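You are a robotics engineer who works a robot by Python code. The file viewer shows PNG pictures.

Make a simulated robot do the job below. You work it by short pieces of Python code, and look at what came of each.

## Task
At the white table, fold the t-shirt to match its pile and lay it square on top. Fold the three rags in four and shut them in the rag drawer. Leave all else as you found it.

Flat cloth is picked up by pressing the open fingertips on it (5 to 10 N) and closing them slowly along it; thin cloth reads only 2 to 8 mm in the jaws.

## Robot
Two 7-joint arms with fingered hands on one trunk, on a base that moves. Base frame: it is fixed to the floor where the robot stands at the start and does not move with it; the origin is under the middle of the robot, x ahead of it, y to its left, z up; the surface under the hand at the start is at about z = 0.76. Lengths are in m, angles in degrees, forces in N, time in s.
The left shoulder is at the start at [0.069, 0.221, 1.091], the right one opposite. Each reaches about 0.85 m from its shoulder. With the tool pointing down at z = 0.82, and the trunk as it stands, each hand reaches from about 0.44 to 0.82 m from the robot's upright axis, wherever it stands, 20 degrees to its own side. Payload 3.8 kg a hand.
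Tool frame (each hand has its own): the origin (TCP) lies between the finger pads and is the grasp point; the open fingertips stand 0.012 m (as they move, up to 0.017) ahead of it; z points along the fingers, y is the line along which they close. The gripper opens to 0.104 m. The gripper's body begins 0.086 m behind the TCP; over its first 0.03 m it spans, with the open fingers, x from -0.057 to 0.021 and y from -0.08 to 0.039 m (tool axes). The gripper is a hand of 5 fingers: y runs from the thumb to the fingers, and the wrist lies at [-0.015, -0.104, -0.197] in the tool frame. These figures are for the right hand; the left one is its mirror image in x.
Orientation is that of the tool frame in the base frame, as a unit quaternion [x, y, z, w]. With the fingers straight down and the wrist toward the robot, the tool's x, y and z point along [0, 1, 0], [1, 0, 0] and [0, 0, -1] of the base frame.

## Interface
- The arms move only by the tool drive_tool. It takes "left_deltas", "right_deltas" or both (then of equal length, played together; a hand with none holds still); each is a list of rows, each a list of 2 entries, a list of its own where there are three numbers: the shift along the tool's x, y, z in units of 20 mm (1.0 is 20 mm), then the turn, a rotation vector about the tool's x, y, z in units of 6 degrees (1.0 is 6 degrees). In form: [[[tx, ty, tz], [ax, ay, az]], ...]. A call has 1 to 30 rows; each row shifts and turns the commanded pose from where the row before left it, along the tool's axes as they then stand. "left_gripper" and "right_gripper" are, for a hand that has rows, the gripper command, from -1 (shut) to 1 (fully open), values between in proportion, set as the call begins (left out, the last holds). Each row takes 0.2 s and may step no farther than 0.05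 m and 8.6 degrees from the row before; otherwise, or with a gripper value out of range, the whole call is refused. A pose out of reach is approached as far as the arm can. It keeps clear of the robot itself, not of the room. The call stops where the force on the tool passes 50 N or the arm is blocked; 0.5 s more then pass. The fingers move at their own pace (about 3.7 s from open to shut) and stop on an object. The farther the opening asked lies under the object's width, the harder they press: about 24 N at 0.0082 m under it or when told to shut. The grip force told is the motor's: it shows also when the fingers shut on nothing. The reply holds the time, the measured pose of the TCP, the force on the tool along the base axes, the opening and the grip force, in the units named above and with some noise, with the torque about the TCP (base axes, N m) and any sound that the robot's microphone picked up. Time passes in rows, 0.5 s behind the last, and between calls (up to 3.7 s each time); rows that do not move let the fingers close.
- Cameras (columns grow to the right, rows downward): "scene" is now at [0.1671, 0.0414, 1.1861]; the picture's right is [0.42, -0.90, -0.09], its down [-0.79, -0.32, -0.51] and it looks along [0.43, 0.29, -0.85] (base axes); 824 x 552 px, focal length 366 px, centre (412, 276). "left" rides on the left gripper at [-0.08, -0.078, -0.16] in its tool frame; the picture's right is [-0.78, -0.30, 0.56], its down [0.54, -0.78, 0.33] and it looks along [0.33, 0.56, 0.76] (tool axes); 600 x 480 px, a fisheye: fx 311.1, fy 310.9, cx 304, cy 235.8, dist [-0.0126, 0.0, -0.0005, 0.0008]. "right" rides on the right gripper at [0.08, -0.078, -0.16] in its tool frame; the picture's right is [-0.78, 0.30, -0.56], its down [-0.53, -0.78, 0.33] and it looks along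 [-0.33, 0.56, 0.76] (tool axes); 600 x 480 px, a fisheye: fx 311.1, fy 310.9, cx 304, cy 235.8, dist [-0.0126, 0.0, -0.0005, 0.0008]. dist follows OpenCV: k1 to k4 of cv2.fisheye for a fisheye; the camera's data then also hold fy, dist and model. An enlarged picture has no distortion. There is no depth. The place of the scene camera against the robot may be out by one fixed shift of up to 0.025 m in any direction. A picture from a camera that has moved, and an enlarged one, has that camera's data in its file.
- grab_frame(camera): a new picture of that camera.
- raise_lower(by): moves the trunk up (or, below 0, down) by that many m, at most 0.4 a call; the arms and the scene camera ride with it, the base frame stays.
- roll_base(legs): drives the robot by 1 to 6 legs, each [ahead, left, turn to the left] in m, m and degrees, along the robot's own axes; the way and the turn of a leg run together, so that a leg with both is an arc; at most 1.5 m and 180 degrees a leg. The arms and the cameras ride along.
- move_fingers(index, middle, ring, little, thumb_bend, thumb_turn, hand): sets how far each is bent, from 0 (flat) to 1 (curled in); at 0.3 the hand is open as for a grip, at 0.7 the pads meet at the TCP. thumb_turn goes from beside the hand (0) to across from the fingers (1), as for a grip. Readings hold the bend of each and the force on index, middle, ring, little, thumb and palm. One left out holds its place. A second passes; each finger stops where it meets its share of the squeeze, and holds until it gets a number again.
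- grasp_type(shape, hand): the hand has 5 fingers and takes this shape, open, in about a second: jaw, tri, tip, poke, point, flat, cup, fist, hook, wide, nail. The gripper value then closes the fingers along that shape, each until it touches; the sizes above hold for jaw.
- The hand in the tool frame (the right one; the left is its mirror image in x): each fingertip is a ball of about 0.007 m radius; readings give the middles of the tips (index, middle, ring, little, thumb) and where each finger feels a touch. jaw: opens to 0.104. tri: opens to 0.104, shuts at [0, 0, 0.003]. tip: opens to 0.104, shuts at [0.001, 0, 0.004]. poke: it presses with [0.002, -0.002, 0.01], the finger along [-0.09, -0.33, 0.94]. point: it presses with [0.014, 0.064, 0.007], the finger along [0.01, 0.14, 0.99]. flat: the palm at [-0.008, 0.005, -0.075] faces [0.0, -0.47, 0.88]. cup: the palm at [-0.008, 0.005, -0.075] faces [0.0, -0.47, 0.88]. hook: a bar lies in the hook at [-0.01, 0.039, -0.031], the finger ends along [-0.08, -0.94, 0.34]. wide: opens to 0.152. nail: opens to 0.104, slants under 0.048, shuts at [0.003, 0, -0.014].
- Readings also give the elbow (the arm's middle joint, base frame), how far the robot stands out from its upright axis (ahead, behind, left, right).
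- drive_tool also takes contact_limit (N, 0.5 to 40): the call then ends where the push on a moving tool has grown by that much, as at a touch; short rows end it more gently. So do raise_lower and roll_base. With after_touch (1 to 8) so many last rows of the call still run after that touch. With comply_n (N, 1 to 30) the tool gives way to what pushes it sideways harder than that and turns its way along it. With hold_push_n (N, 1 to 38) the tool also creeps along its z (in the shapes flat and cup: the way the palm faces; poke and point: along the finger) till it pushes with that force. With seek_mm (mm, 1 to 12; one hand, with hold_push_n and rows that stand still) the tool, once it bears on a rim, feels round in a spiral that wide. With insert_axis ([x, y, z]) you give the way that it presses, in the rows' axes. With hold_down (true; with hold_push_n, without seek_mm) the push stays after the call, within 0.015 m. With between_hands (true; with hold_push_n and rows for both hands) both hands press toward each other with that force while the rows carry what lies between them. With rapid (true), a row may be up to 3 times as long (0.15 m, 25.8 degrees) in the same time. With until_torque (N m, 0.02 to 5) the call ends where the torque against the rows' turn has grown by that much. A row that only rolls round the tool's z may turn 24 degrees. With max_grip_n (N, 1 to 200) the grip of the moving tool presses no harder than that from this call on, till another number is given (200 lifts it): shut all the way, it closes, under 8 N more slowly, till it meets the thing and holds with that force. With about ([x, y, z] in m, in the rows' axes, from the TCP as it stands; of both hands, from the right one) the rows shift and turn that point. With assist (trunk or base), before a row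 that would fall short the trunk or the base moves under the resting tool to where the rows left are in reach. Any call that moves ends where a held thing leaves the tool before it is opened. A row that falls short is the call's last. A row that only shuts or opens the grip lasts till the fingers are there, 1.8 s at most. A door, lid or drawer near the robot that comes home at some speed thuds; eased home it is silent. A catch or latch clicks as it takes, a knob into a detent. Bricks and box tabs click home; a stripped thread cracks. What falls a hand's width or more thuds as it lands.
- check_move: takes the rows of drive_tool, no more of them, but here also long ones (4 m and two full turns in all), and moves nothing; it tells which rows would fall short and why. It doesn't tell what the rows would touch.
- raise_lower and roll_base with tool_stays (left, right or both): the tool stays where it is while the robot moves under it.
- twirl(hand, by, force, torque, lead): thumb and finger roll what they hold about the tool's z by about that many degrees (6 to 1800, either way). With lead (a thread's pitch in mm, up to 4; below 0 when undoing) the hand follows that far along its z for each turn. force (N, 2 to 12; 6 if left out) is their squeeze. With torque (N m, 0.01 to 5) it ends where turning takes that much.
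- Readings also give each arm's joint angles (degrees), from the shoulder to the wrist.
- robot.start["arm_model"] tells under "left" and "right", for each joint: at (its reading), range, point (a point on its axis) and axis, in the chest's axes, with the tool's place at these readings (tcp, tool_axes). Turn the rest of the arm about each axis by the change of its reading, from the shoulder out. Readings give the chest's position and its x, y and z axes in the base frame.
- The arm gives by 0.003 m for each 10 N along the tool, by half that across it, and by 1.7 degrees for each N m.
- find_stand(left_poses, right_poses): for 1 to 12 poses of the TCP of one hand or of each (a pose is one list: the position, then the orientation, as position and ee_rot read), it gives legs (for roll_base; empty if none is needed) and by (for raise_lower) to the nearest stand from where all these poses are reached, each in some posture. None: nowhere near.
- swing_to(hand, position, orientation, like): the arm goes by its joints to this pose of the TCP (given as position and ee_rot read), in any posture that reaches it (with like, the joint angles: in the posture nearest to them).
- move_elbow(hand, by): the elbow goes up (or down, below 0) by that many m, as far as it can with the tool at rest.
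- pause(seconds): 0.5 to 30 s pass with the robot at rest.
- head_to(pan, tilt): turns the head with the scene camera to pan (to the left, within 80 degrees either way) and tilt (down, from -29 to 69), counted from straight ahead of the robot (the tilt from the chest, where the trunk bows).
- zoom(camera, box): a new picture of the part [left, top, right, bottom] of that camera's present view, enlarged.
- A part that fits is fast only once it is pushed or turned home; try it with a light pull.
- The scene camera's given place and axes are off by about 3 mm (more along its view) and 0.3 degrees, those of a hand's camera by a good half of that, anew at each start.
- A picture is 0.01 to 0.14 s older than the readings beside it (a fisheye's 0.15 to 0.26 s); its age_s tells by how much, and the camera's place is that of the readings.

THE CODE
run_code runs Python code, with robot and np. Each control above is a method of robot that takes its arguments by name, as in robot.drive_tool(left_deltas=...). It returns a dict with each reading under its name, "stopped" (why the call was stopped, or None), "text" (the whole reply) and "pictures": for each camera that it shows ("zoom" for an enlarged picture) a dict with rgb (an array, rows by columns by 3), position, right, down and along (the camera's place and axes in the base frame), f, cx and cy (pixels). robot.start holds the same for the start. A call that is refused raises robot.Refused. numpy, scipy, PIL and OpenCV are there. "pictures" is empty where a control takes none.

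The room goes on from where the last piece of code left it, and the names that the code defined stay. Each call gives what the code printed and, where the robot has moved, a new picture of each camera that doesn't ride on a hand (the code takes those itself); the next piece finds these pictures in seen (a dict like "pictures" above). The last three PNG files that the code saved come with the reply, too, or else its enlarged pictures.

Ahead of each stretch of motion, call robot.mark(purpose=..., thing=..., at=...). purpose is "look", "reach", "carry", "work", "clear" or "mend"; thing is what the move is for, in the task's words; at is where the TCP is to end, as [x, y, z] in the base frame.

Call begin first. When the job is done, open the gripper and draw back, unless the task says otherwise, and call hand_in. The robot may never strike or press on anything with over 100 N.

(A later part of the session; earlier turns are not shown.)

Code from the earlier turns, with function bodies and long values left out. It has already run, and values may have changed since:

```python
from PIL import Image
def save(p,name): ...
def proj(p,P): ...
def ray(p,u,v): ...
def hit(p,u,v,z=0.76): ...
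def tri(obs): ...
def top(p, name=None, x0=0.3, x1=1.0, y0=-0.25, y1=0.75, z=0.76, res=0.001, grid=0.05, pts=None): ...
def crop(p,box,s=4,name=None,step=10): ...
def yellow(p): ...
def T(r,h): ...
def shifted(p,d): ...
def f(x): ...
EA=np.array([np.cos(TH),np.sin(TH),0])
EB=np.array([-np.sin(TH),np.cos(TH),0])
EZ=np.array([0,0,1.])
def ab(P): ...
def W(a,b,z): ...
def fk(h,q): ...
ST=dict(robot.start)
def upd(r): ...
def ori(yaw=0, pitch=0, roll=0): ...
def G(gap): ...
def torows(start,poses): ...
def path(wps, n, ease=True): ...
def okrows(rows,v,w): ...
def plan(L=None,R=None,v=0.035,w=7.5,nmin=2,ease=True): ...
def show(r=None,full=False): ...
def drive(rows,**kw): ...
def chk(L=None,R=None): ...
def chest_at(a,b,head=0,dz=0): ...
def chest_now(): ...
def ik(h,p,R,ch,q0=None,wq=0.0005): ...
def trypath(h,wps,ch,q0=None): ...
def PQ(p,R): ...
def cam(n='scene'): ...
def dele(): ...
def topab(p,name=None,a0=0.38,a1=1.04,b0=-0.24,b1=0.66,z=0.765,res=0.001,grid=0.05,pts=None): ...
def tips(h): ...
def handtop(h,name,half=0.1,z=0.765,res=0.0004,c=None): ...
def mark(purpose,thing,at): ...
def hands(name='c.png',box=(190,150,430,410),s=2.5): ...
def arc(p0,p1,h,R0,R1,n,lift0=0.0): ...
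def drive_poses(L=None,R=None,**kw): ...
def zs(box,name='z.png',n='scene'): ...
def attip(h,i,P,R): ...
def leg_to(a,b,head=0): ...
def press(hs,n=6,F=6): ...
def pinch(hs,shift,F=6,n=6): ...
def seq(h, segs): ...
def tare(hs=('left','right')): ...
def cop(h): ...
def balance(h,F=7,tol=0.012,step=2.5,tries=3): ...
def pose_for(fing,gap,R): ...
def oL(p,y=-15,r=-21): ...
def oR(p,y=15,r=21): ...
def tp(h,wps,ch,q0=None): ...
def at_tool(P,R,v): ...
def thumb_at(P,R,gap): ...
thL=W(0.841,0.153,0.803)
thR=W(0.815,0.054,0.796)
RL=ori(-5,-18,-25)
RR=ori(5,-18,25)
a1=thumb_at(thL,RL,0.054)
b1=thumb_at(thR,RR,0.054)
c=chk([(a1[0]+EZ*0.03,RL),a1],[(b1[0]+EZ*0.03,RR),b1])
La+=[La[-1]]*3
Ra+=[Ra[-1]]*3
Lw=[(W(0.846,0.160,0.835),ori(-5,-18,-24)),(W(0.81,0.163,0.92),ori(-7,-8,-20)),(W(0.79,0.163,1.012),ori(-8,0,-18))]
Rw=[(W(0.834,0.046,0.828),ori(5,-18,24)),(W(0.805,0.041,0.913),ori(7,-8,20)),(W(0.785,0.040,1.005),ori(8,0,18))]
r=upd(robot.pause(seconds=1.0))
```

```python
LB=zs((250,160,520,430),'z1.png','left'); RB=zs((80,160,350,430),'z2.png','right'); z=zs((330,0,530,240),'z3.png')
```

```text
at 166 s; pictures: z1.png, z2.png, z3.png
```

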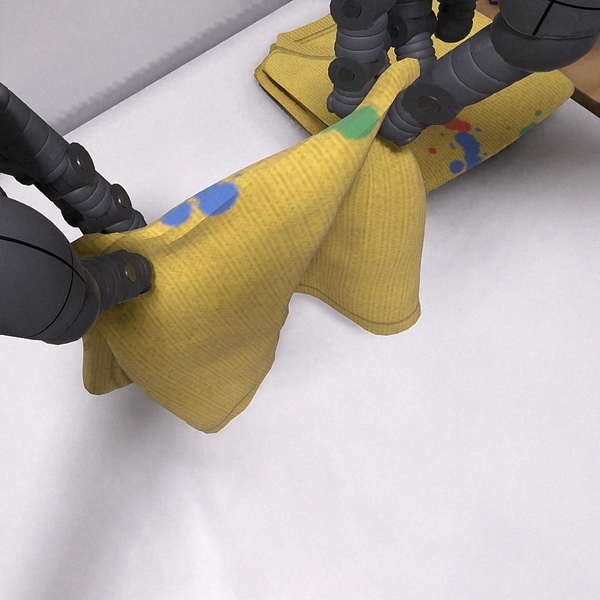

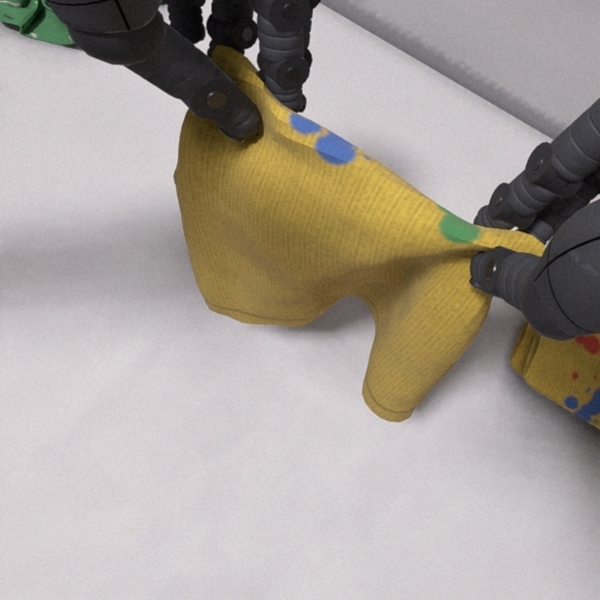

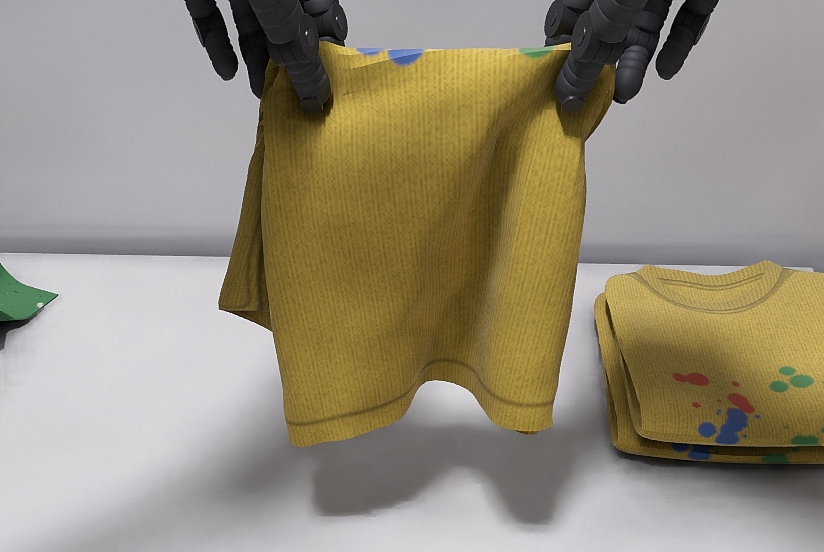

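```python
for nm,o in dict(corner=[(z,220,308),(LB,88,392)],hemL=[(z,292,445),(LB,210,432),(RB,208,307)],hemR=[(z,545,428),(LB,412,325),(RB,410,414)],wave=[(z,435,381),(LB,297,292),(RB,352,295)],blue=[(z,405,57),(LB,215,198),(RB,336,149)]).items():
    X,e=tri(o); print(nm,np.round(ab(X),4),e)
print(np.round(ab(tips('left')[4]),3),np.round(ab(tips('right')[4]),3))
for nm,p,uv in [('L',LB,(134,272)),('Lfromscene',z,(312,95))]: print(nm,proj(p,tips('left')[4]))
print(proj(z,tips('right')[4]))
```

```text
corner [0.7695 0.2228 0.8928] [0.0015 0.0015]
hemL [0.7225 0.1774 0.8335] [0.0029 0.0025 0.0047]
hemR [0.7224 0.0364 0.8523] [0.0019 0.0068 0.0053]
wave [0.7637 0.095  0.8552] [0.0045 0.0088 0.0055]
blue [0.7798 0.1174 1.014 ] [0.0007 0.0023 0.0027]
[0.776 0.161 1.008] [0.771 0.041 1.002]
L [128.22501141 272.03331893]
Lfromscene [309.13785696  75.34121833]
[575.7087008   98.82277879]
at 166 s; pictures: none, as the robot has not moved
```

```python
BP=-0.112
def pair(a,z,pitch,b=BP,sep=0.117,yaw=10,roll=15,dl=(0.005,0.004,0.007)):
    return (W(a+dl[0],b+sep/2+dl[1],z+dl[2]),ori(-yaw,pitch,-roll)),(W(a,b-sep/2+dl[1],z),ori(yaw,pitch,roll))
ws=[pair(0.86,1.03,20,b=-0.02),pair(0.965,1.025,42)]
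test=ws+[pair(1.0,0.99,45),pair(0.9,0.90,35),pair(0.80,0.82,28),pair(0.74,0.83,25)]
c=chk([w[0] for w in test],[w[1] for w in test])
print(tp('left',[w[0] for w in test],chest_now()),tp('right',[w[1] for w in test],chest_now()))
mark('carry','t-shirt',ws[-1][1][0])
r=drive(plan(L=[w[0] for w in ws],R=[w[1] for w in ws],v=0.02,w=4)); r=upd(robot.pause(seconds=1.0)); show(r)
LB=cam('left'); RB=cam('right'); Image.fromarray(np.hstack([LB['rgb'],RB['rgb']]).astype(np.uint8)).save('c.png')
z=zs((440,0,720,220),'z3.png')
```

```text
every row is in reach
left fingertips at the last pose, as now bent (base frame): [[0.749, 0.009, 0.836], [0.754, 0.02, 0.832], [0.753, 0.043, 0.829], [0.752, 0.061, 0.837], [0.736, 0.016, 0.828]]
right fingertips at the last pose, as now bent (base frame): [[0.754, -0.095, 0.831], [0.762, -0.111, 0.825], [0.762, -0.129, 0.824], [0.765, -0.147, 0.832], [0.74, -0.105, 0.822]]
['0/89', '0/59', '0/43', '0/75', '0/93', '0/105'] ['0/92', '0/68', '0/54', '0/84', '0/102', '0/116']
left ab [ 0.9695 -0.0503  1.0316] rot [-40.4 -18.1  15.4] F [0.6, -2.1, -0.1] gap 0.0 gf 24.1 ff [0.1, 0.0, 0.1, 0.0, 0.0, 0.1] q [92.3, 7.2, -71.2, 59.3, 15.6, -35.4, 68.3]
right ab [ 0.9659 -0.1669  1.0243] rot [-40.1  17.6 -15.3] F [0.4, 3.1, -0.4] gap 0.0 gf 24.5 ff [0.1, 0.1, 0.0, 0.0, 0.0, 0.1] q [92.8, 45.1, -74.2, 68.3, 92.9, -16.8, -1.5]
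t 170.8 base [0.1826, 0.0989, 1.9] chest [0.2111, 0.0969, 1.1002]
at 172 s; pictures: scene, c.png, z3.png
```

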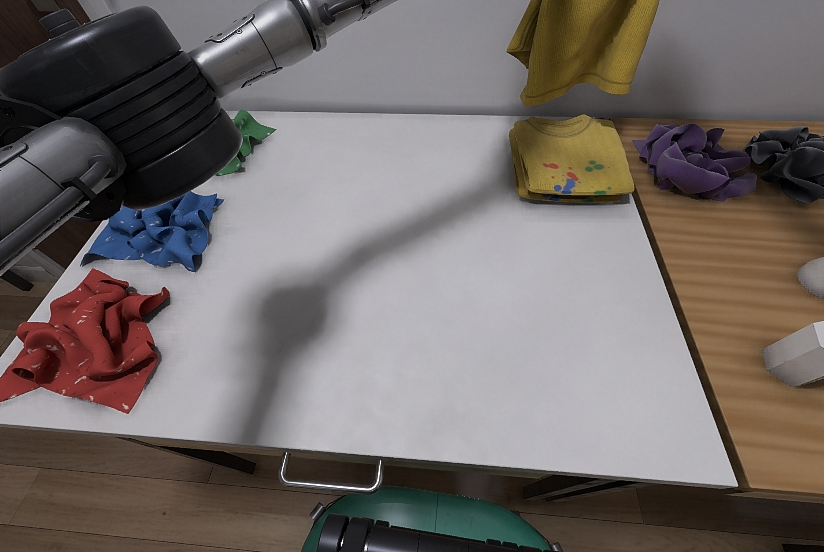

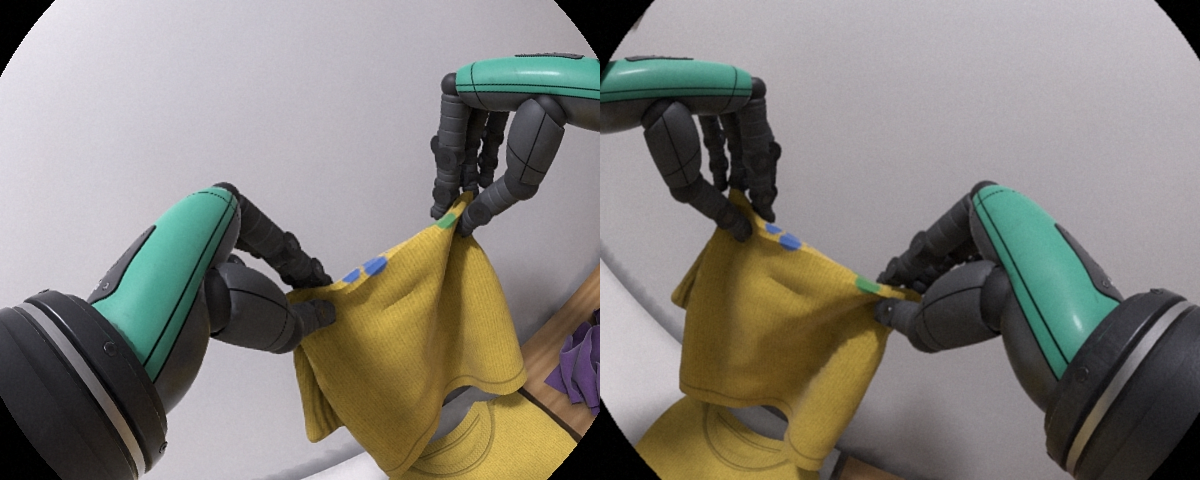

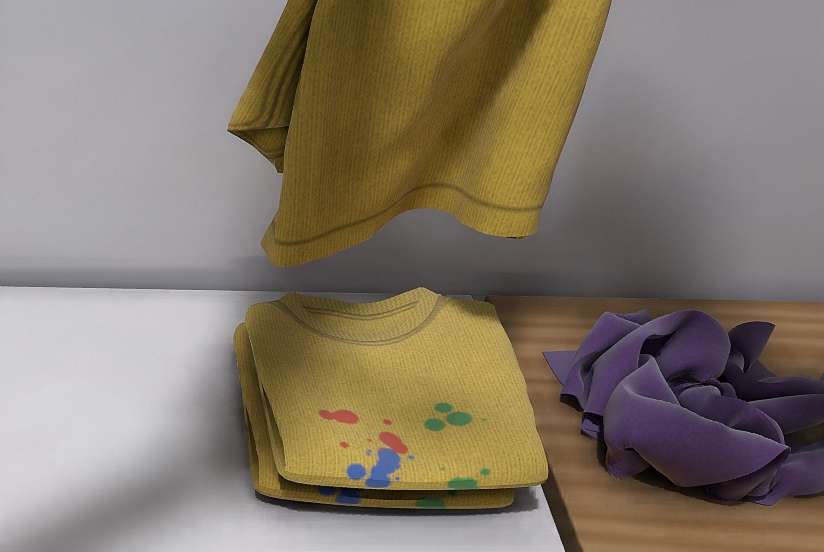

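```python
for nm,o in dict(corner=[(z,228,130),(LB,310,441),(RB,72,298)],collarL=[(z,277,172),(RB,85,309)],hemL=[(z,277,266),(LB,392,478),(RB,83,392)],hemR=[(z,533,235),(LB,524,385),(RB,212,470)],wave=[(z,420,209),(LB,462,386),(RB,170,405)]).items():
    X,e=tri(o); print(nm,np.round(ab(X),4),e)
```

```text
corner [0.9635 0.0075 0.9094] [0.0015 0.0064 0.0054]
collarL [ 0.9518 -0.02    0.9013] [0.0112 0.0112]
hemL [ 0.9375 -0.036   0.8359] [0.0019 0.0068 0.0074]
hemR [ 0.9263 -0.177   0.8661] [0.0051 0.0067 0.0032]
wave [ 0.9656 -0.1235  0.8666] [0.0045 0.009  0.006 ]
at 172 s; pictures: none, as the robot has not moved
```

```python
def pair2(a,z,pitch,phi,k=0.011,b=BP,sep=0.1145):
    l,rr=pair(a,z,pitch,b=b,sep=sep)
    u=(-EA*np.sin(np.radians(phi))+EZ*np.cos(np.radians(phi)))*k
    return (l[0]+u,l[1]),(rr[0]-u,rr[1])
ws=[pair2(0.99,1.005,45,0),pair2(0.985,0.978,45,0),pair2(0.945,0.966,42,12),pair2(0.908,0.938,39,30),pair2(0.868,0.90,36,50)]
c=chk([w[0] for w in ws],[w[1] for w in ws])
mark('carry','t-shirt',ws[-1][1][0])
r=drive(plan(L=[w[0] for w in ws],R=[w[1] for w in ws],v=0.011,w=4)); show(r)
LB=cam('left'); RB=cam('right'); Image.fromarray(np.hstack([LB['rgb'],RB['rgb']]).astype(np.uint8)).save('c.png')
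z=zs((460,20,700,220),'z3.png')
```

```text
every row is in reach
left fingertips at the last pose, as now bent (base frame): [[0.87, 0.017, 0.913], [0.876, 0.028, 0.91], [0.874, 0.051, 0.907], [0.871, 0.07, 0.915], [0.858, 0.024, 0.904]]
right fingertips at the last pose, as now bent (base frame): [[0.891, -0.079, 0.894], [0.899, -0.095, 0.889], [0.899, -0.113, 0.887], [0.9, -0.131, 0.895], [0.879, -0.088, 0.884]]
left ab [ 0.8646 -0.0511  0.9138] rot [-34.8 -17.5  14.1] F [1.0, -2.0, -0.7] gap 0.0 gf 24.1 ff [0.0, 0.1, 0.0, 0.0, 0.1, 0.0] q [75.7, 16.6, -72.2, 86.7, 1.4, -50.6, 78.8]
right ab [ 0.8766 -0.1651  0.8934] rot [-34.6  17.7 -14.2] F [-0.5, 3.4, -0.2] gap 0.0 gf 24.0 ff [0.0, 0.0, 0.0, 0.0, 0.0, 0.0] q [70.5, 57.6, -66.2, 90.6, 54.5, -13.2, 32.7]
t 181.7 base [0.1826, 0.0989, 1.9] chest [0.2111, 0.0969, 1.1003]
at 182 s; pictures: scene, c.png, z3.png
```

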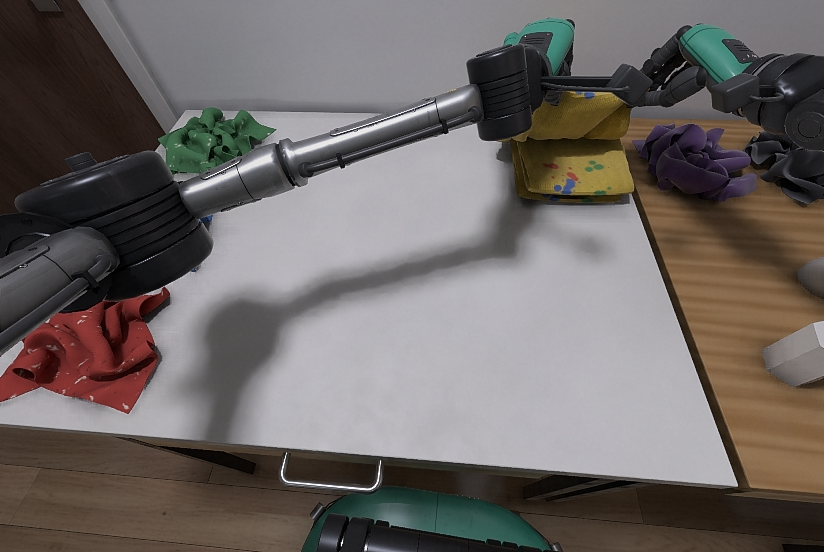

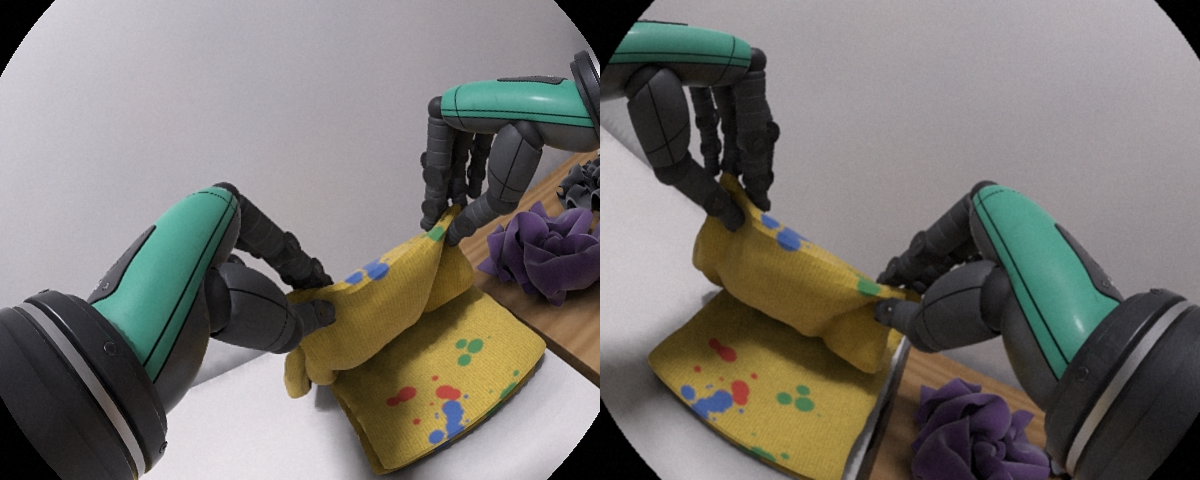

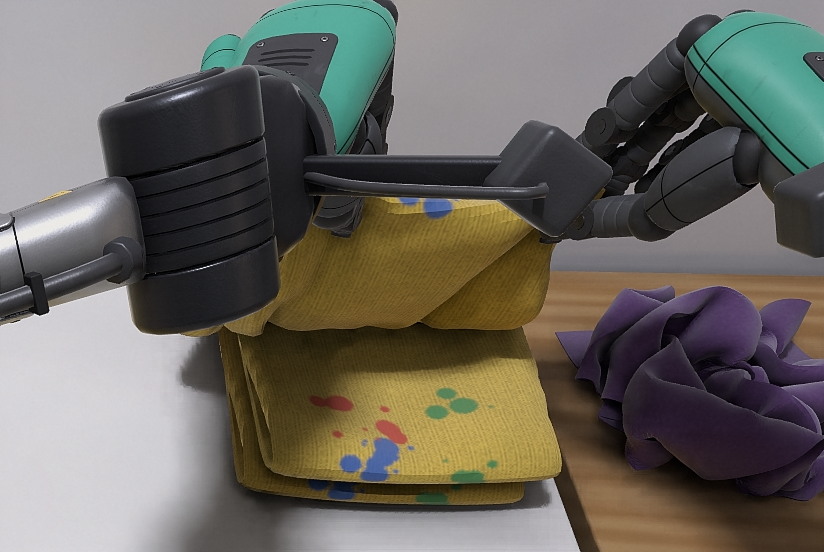

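```python
ws=[pair2(0.83,0.862,32,70,b=BP-0.003),pair2(0.803,0.83,28,85,b=BP-0.005)]
mark('carry','t-shirt',ws[-1][1][0])
r=drive(plan(L=[w[0] for w in ws],R=[w[1] for w in ws],v=0.011,w=4)); show(r)
LB=cam('left'); RB=cam('right'); Image.fromarray(np.hstack([LB['rgb'],RB['rgb']]).astype(np.uint8)).save('c.png')
z=zs((460,60,700,240),'z3.png')
I1=topab(LB,None,0.74,1.04,-0.25,0.06,z=0.825,res=0.0006,grid=0.02); I2=topab(RB,None,0.74,1.04,-0.25,0.06,z=0.818,res=0.0006,grid=0.02)
Image.fromarray(np.hstack([np.array(I1),np.array(I2)])).save('a.png')
```

```text
left ab [ 0.7972 -0.0555  0.8385] rot [-26.3 -17.   13.6] F [1.9, -2.5, 1.2] gap 0.0 gf 24.6 ff [0.0, 0.1, 0.0, 0.1, 0.0, 0.1] q [69.8, 18.7, -76.5, 94.8, 1.8, -57.3, 82.0]
right ab [ 0.8126 -0.1699  0.8285] rot [-26.7  17.  -13. ] F [-0.4, 3.9, 0.2] gap 0.0 gf 23.9 ff [0.1, 0.0, 0.0, 0.1, 0.1, 0.0] q [59.5, 64.2, -62.4, 100.4, 47.2, -17.0, 40.1]
t 185.0 base [0.1826, 0.0989, 1.9] chest [0.2111, 0.0972, 1.0993]
at 186 s; pictures: scene, c.png, z3.png, a.png
```

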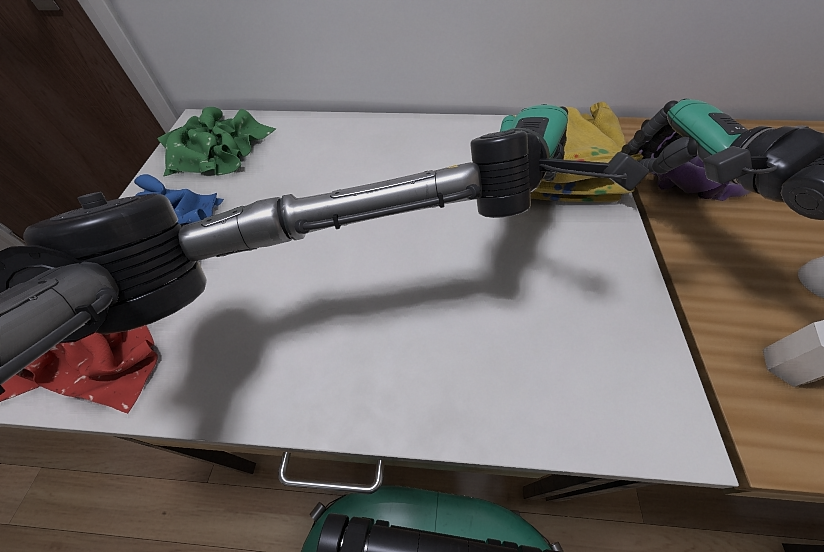

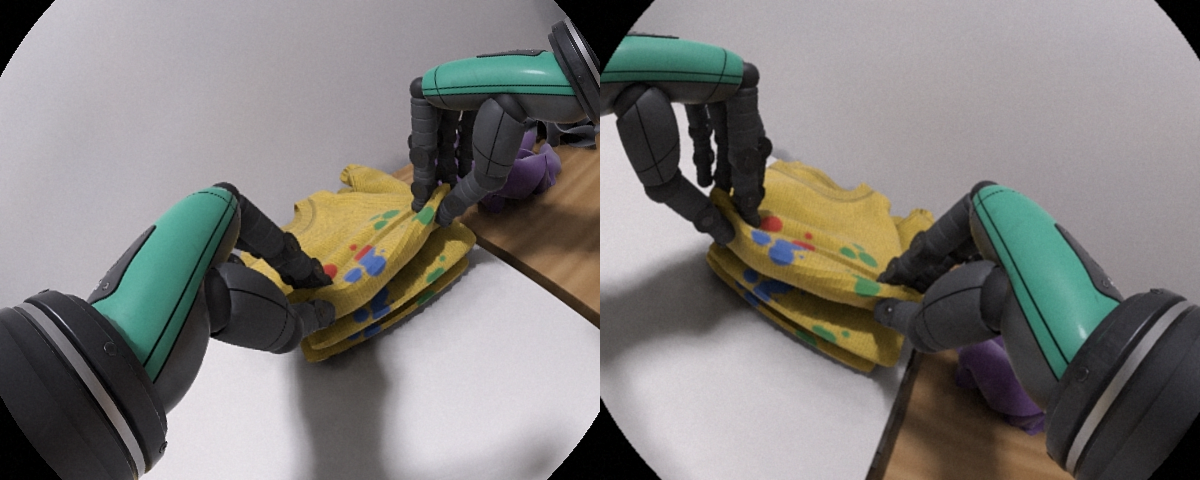

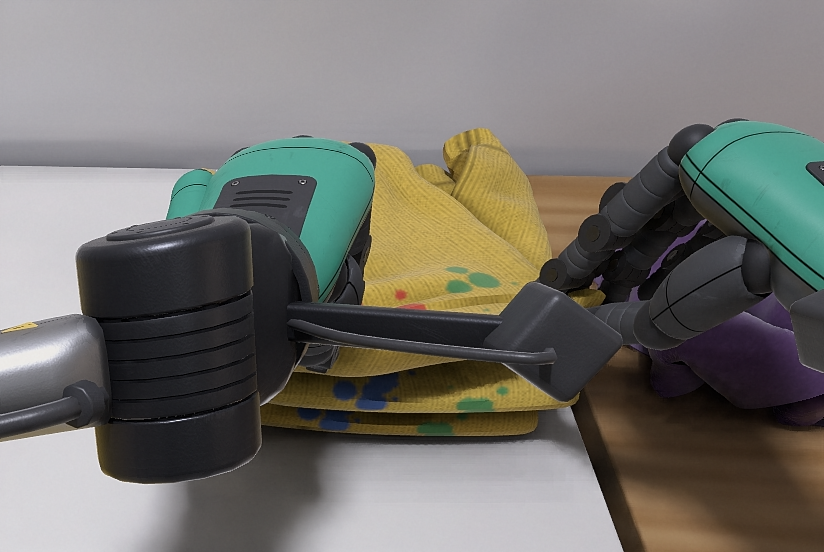

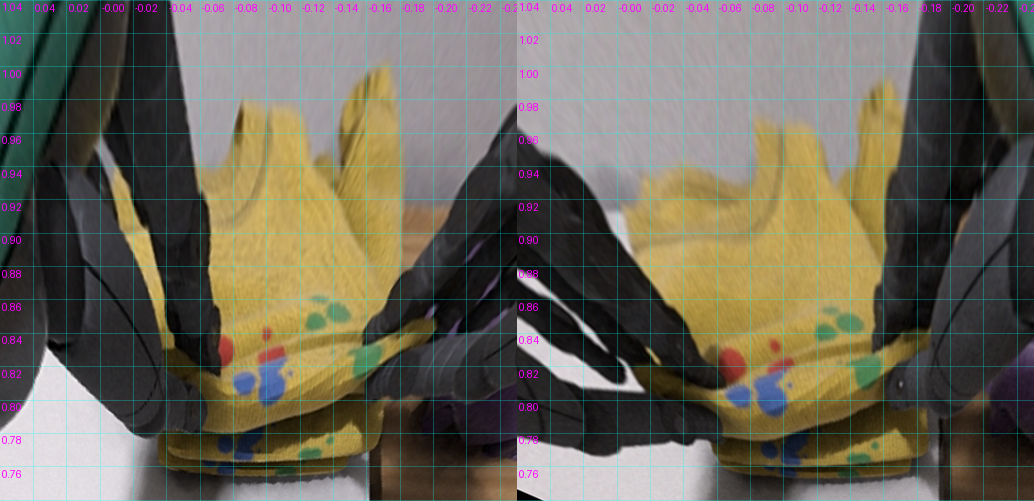

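```python
mark('clear','t-shirt',W(0.70,-0.2,0.90))
tl=tips('left')[4]; trr=tips('right')[4]
Rl=T(ST,'left')[1]; Rr=T(ST,'right')[1]
La=[];Ra=[]
for i in range(1,8):
    t=i/7; g=0.004+0.036*t
    La.append(thumb_at(tl-EZ*0.006*t-EA*0.004*t,Rl,g)); Ra.append(thumb_at(trr-EZ*0.010*t-EA*0.012*t,Rr,g))
r=drive_poses(La,Ra,left_gripper=G(0.04),right_gripper=G(0.04))
pl,_=T(ST,'left'); pr,_=T(ST,'right')
r=drive(plan(L=[(pl-EA*0.035+EZ*0.002,Rl),(pl-EA*0.06+EZ*0.03+EB*0.01,Rl),(W(0.80,0.10,0.92),ori(-35,10,-5))],R=[(pr-EA*0.035+EZ*0.002,Rr),(pr-EA*0.06+EZ*0.035-EB*0.005,Rr),(W(0.80,-0.25,0.95),ori(30,10,5))],v=0.022,w=5)); show(r)
LB=cam('left'); RB=cam('right'); Image.fromarray(np.hstack([LB['rgb'],RB['rgb']]).astype(np.uint8)).save('c.png')
z=zs((470,80,660,220),'z3.png')
topab(z,'a.png',0.74,1.04,-0.25,0.08,z=0.82,res=0.0004,grid=0.02)
```

```text
left ab [0.8007 0.1    0.9202] rot [-8.3 -8.4 35.2] F [-0.2, -0.6, 0.2] gap 0.0405 gf 0.0 ff [0.0, 0.1, 0.0, 0.1, 0.1, 0.0] q [84.7, 42.3, -68.5, 99.5, 64.6, -55.9, 26.4]
right ab [ 0.8001 -0.2497  0.9502] rot [ -8.3   7.4 -30.1] F [-0.2, 0.7, -0.1] gap 0.0409 gf 0.1 ff [0.0, 0.0, 0.1, 0.0, 0.1, 0.1] q [80.5, 62.8, -55.8, 85.5, 95.8, -59.8, -15.8]
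t 191.3 base [0.1826, 0.0989, 1.9] chest [0.2105, 0.0968, 1.1004]
at 191 s; pictures: scene, c.png, z3.png, a.png
```

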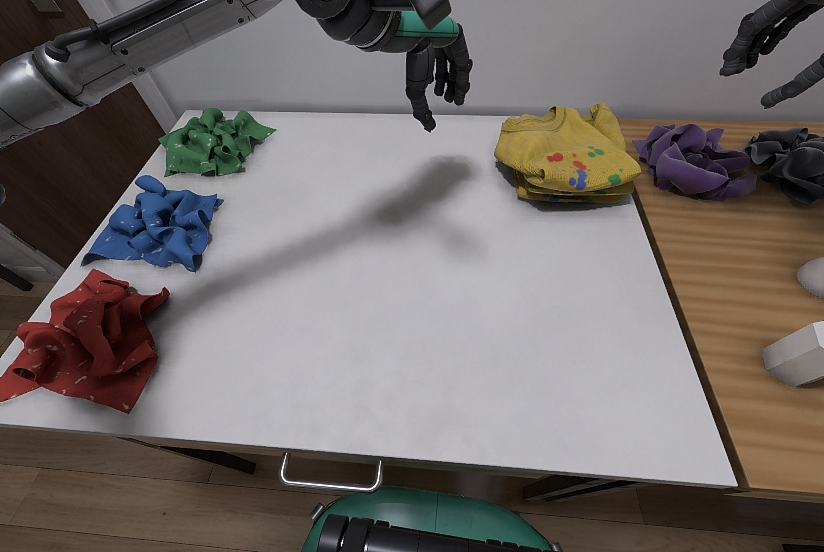

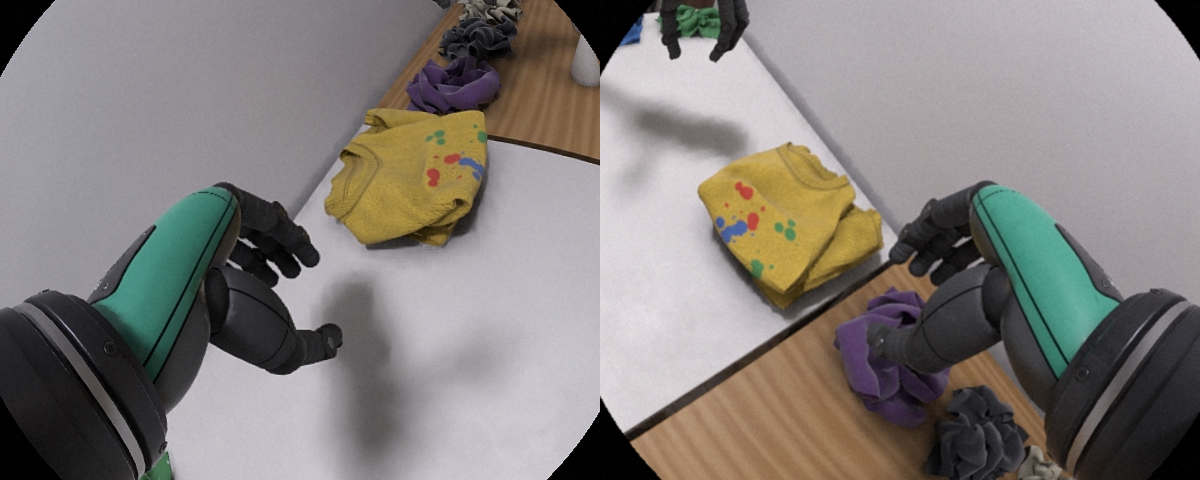

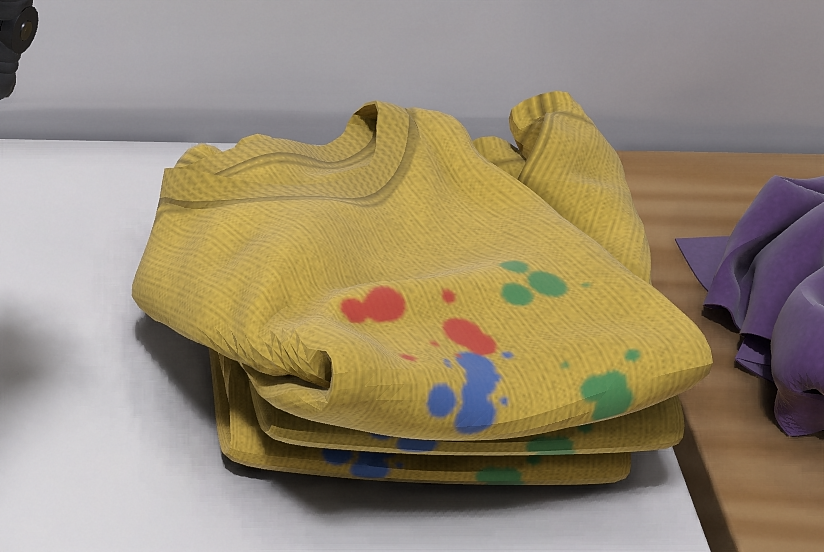

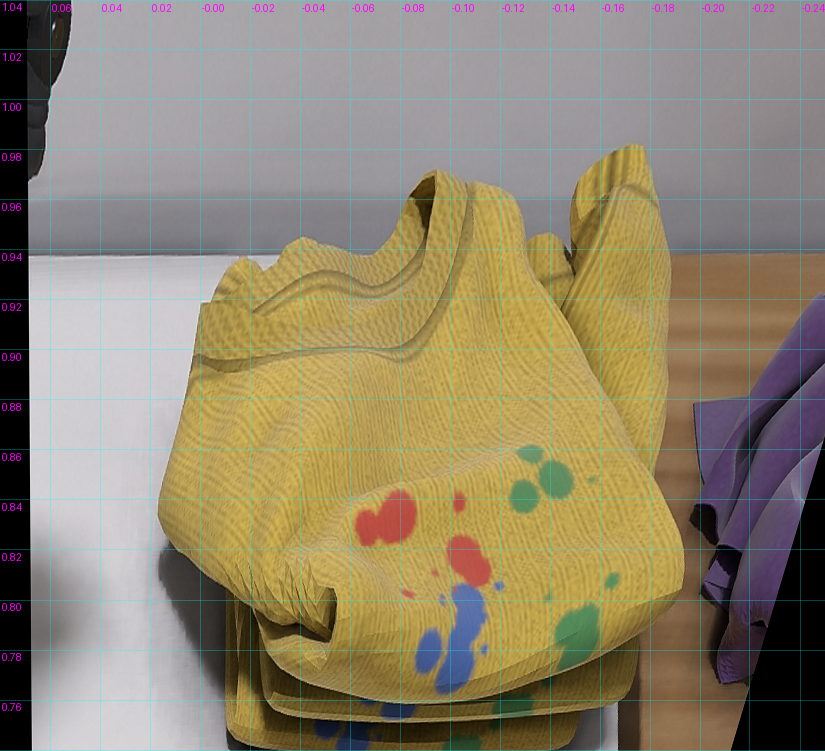

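```python
LB=zs((315,95,505,265),'z1.png','left'); RB=zs((85,130,295,320),'z2.png','right'); z=zs((490,130,560,200),'z3.png')
```

```text
at 191 s; pictures: z1.png, z2.png, z3.png
```

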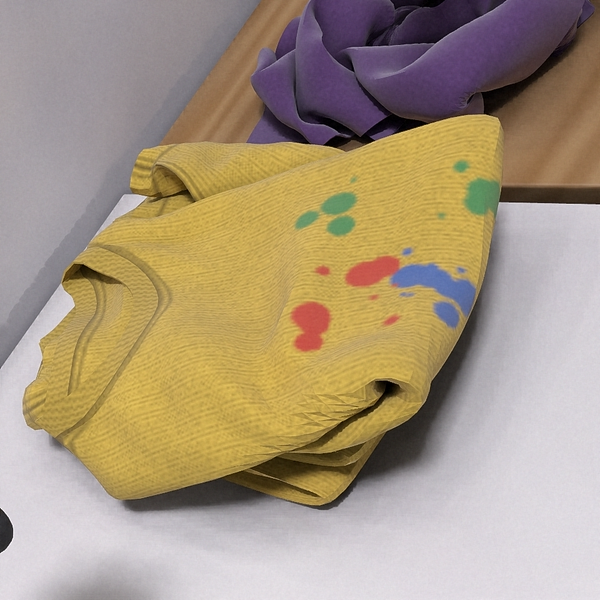

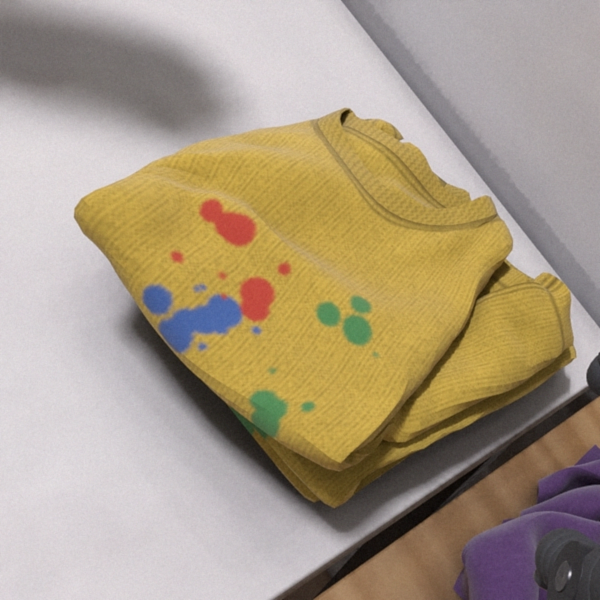

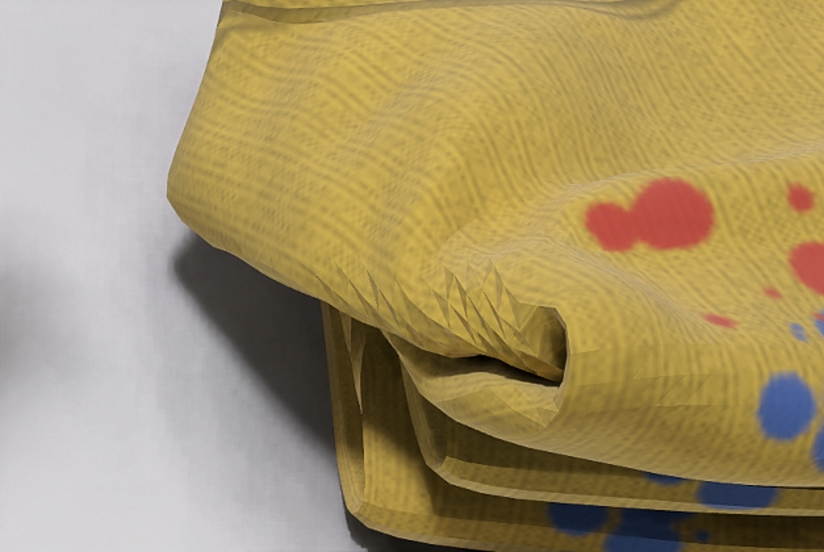

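```python
z=zs((470,80,660,220),'z3.png')
pts=dict(colR=[(z,378,102),(LB,64,274),(RB,495,199)],colL=[(z,163,172),(LB,33,427),(RB,347,109)],shR=[(z,452,114),(LB,112,222),(RB,512,245)],shL=[(z,134,297),(LB,118,498)],neck=[(z,385,203),(LB,170,289),(RB,395,222)],
 hemR=[(z,570,93),(LB,140,150),(RB,560,277)],bump1=[(z,200,144),(LB,24,398),(RB,392,124)],bump2=[(z,258,135),(LB,41,340),(RB,425,153)],g=[(z,547,284),(LB,338,204),(RB,357,330)],red=[(z,448,296),(LB,322,271),(RB,285,269)],creaseR=[(z,710,360),(LB,497,118),(RB,340,464)])
for nm,o in pts.items():
    X,e=tri(o); print(nm,np.round(ab(X),4),e)
```

```text
colR [ 0.9673 -0.0893  0.8216] [0.0048 0.0064 0.005 ]
colL [0.9263 0.001  0.8131] [0.0023 0.007  0.0066]
shR [ 0.954  -0.1211  0.8246] [0.0012 0.0062 0.0064]
shL [0.9007 0.0054 0.7686] [0.0003 0.0003]
neck [ 0.8957 -0.0853  0.8218] [0.0019 0.0054 0.0046]
hemR [ 0.9503 -0.1592  0.8401] [0.0055 0.0075 0.0045]
bump1 [ 0.9467 -0.0147  0.8125] [0.0037 0.0061 0.0057]
bump2 [ 0.9505 -0.0424  0.8178] [0.0015 0.0083 0.0069]
g [ 0.8373 -0.136   0.8278] [0.001  0.0049 0.0047]
red [ 0.825  -0.097   0.8303] [0.0008 0.0048 0.0048]
creaseR [ 0.7966 -0.186   0.8267] [0.0008 0.0041 0.0047]
at 191 s; pictures: z3.png
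```

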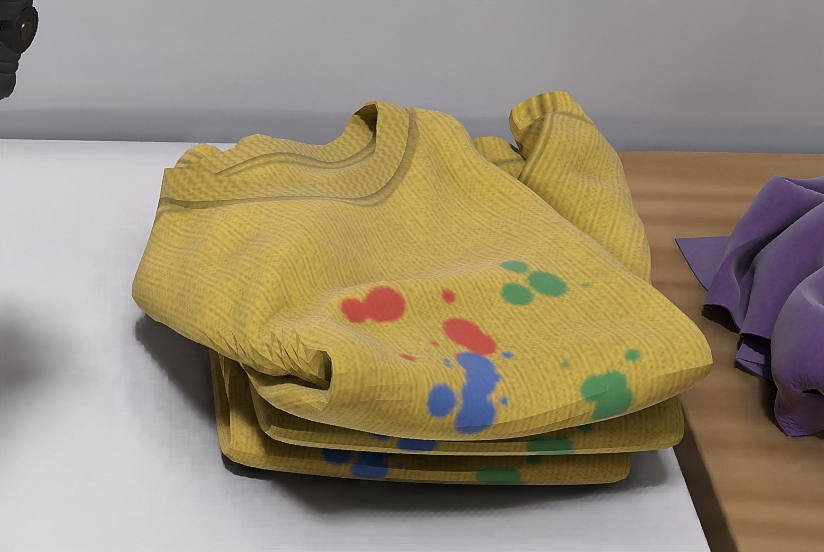

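```python
g0=(W(0.942,-0.04,0.812),ori(15,-10))
Rw=[(g0[0]+EZ*0.04,g0[1]),g0,(W(0.88,-0.06,0.91),ori(10,0)),(W(0.77,-0.09,0.95),ori(10,10)),(W(0.66,-0.11,0.88),ori(15,10)),(W(0.60,-0.11,0.785),ori(15,10)),(W(0.55,-0.11,0.80),ori(20,0))]
c=chk(None,Rw); print(tp('right',Rw,chest_now()))
print(ST['right_elbow'])
```

```text
right hand would fall short: row 1, 2, 7 (row 1: the arm is stretched; short by 0.019 m and 2.0 degrees; the last pose is in reach with the trunk moved by 0.05 m; with assist the robot looks for a place from which the rows are in reach)
right fingertips at the last pose, as now bent (base frame): [[0.58, -0.045, 0.796], [0.587, -0.06, 0.796], [0.594, -0.075, 0.8], [0.602, -0.087, 0.812], [0.532, -0.073, 0.796]]
['12/10', '14/10', '0/71', '0/112', '0/135', '0/141', '21/141']
[0.4149, -0.366, 1.0511]
at 191 s; pictures: scene
```

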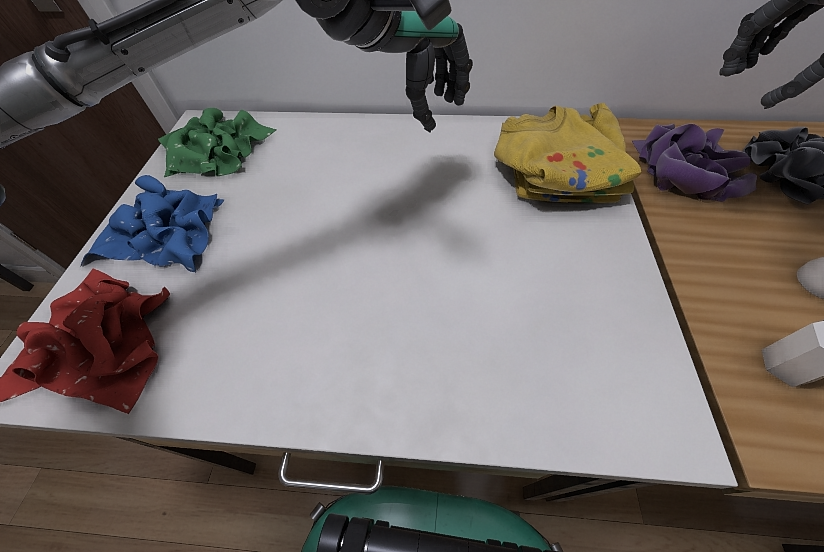

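```python
mark('mend','t-shirt',W(0.938,-0.04,0.85))
r=drive(plan(R=[(W(0.88,-0.12,0.90),ori(20,3)),(W(0.936,-0.04,0.852),ori(15,-1))],v=0.03,w=6),right_gripper=G(0.03)); show(r)
Rp=handtop('right','a.png',z=0.815,half=0.10)
LB=zs((300,80,500,265),'z1.png','left'); z=zs((470,60,660,200),'z3.png')
```

```text
left ab [0.8007 0.0997 0.9195] rot [-8.3 -8.4 35.2] F [-0.2, -0.5, 0.1] gap 0.0405 gf 0.0 ff [0.0, 0.0, 0.0, 0.0, 0.1, 0.0] q [84.7, 42.3, -68.5, 99.6, 64.5, -56.0, 26.6]
right ab [ 0.9359 -0.0392  0.8517] rot [  0.9  -0.  -14.9] F [-0.2, 0.2, -0.2] gap 0.0306 gf 0.0 ff [0.1, 0.0, 0.1, 0.0, 0.0, 0.0] q [90.7, 11.3, -70.5, 41.2, 63.5, -57.2, 11.1]
t 194.1 base [0.1826, 0.0989, 1.9] chest [0.2112, 0.0971, 1.0999]
at 194 s; pictures: scene, a.png, z1.png, z3.png
```

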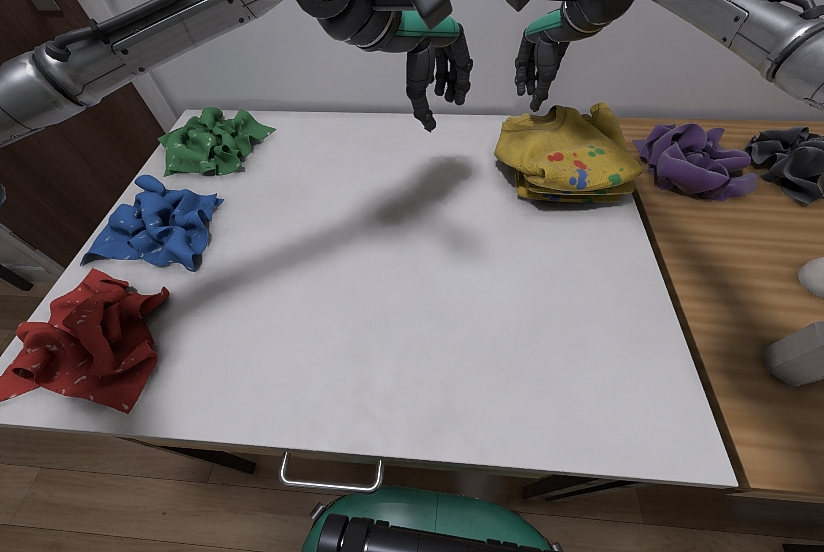

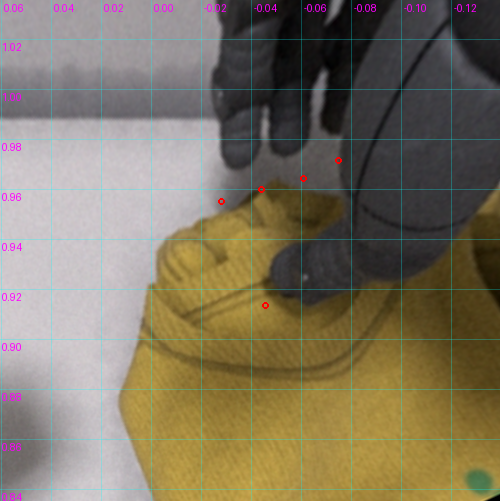

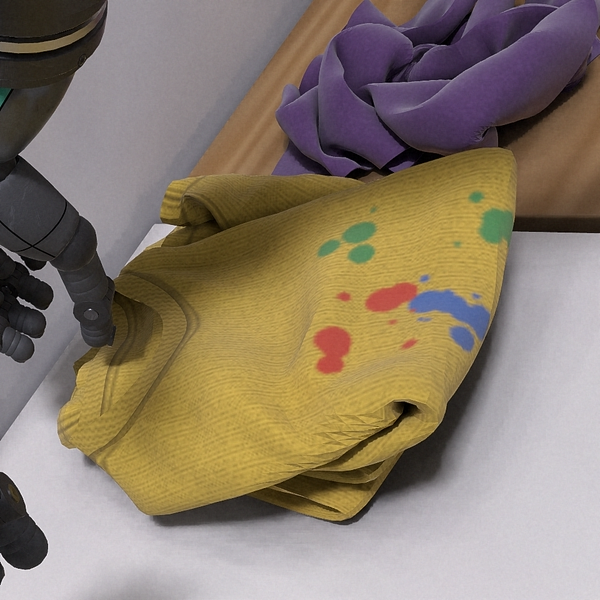

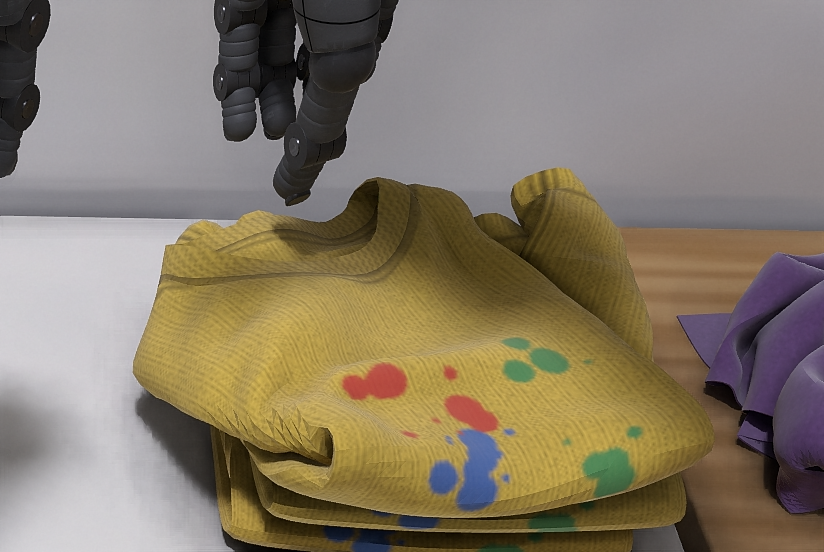

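```python
mark('mend','t-shirt',W(0.927,-0.048,0.817))
Rg=ori(15,-3)
r=drive(plan(R=[(W(0.928,-0.048,0.838),Rg),(W(0.928,-0.048,0.824),Rg)],v=0.01))
r=drive(plan(R=[(W(0.928,-0.048,0.814),Rg)],v=0.003),contact_limit=1.5); show(r)
th=tips('right')[4]
Ra=[thumb_at(th+EZ*0.001*min(i,2),Rg,0.03-0.028*min(i/5,1)) for i in range(1,9)]
r=drive_poses(None,Ra,right_gripper=-1,max_grip_n=12); show(r)
r=drive(plan(R=[(T(ST,'right')[0]+EZ*0.045-EA*0.015,ori(14,0))],v=0.012)); show(r)
LB=zs((300,80,500,265),'z1.png','left'); z=zs((470,60,660,200),'z3.png'); Rp=cam('right'); save(Rp,'r.png')
```

```text
left ab [0.8006 0.0997 0.9195] rot [-8.3 -8.4 35.2] F [-0.1, -0.4, 0.1] gap 0.0405 gf 0.0 ff [0.0, 0.0, 0.0, 0.0, 0.0, 0.0] q [84.7, 42.3, -68.5, 99.6, 64.5, -56.0, 26.6]
right ab [ 0.9282 -0.0487  0.8134] rot [  3.   -0.3 -14.9] F [-0.5, 0.2, 0.5] gap 0.0306 gf 0.0 ff [0.0, 0.0, 0.0, 0.0, 0.1, 0.0] q [87.6, 11.3, -70.5, 39.6, 63.2, -55.8, 9.5]
t 196.8 base [0.1826, 0.0989, 1.9] chest [0.2111, 0.097, 1.1]
left ab [0.8006 0.0998 0.9195] rot [-8.3 -8.4 35.2] F [-0.1, -0.4, -0.3] gap 0.0405 gf 0.0 ff [0.0, 0.0, 0.0, 0.0, 0.0, 0.0] q [84.6, 42.3, -68.5, 99.5, 64.5, -55.9, 26.5]
right ab [ 0.9145 -0.0528  0.8159] rot [  3.   -0.8 -15. ] F [0.0, 0.1, 0.8] gap 0.0 gf 12.0 ff [0.0, 0.0, 0.0, 0.1, 0.1, 0.1] q [87.6, 16.5, -73.9, 48.8, 63.4, -56.8, 14.7]
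t 199.0 base [0.1826, 0.0989, 1.9] chest [0.2109, 0.0971, 1.1004]
left ab [0.8007 0.0998 0.9194] rot [-8.3 -8.4 35.2] F [-0.2, -0.3, -0.2] gap 0.0405 gf 0.0 ff [0.1, 0.0, 0.0, 0.0, 0.1, 0.0] q [84.6, 42.3, -68.5, 99.5, 64.5, -55.9, 26.5]
right ab [ 0.8984 -0.0529  0.8608] rot [  0.2  -0.1 -14. ] F [0.2, 0.1, -0.3] gap 0.0 gf 12.5 ff [0.0, 0.0, 0.1, 0.1, 0.1, 0.1] q [88.7, 23.7, -72.6, 63.2, 60.4, -60.7, 22.8]
t 200.5 base [0.1826, 0.0989, 1.9] chest [0.211, 0.097, 1.1004]
at 201 s; pictures: scene, z1.png, z3.png, r.png
```

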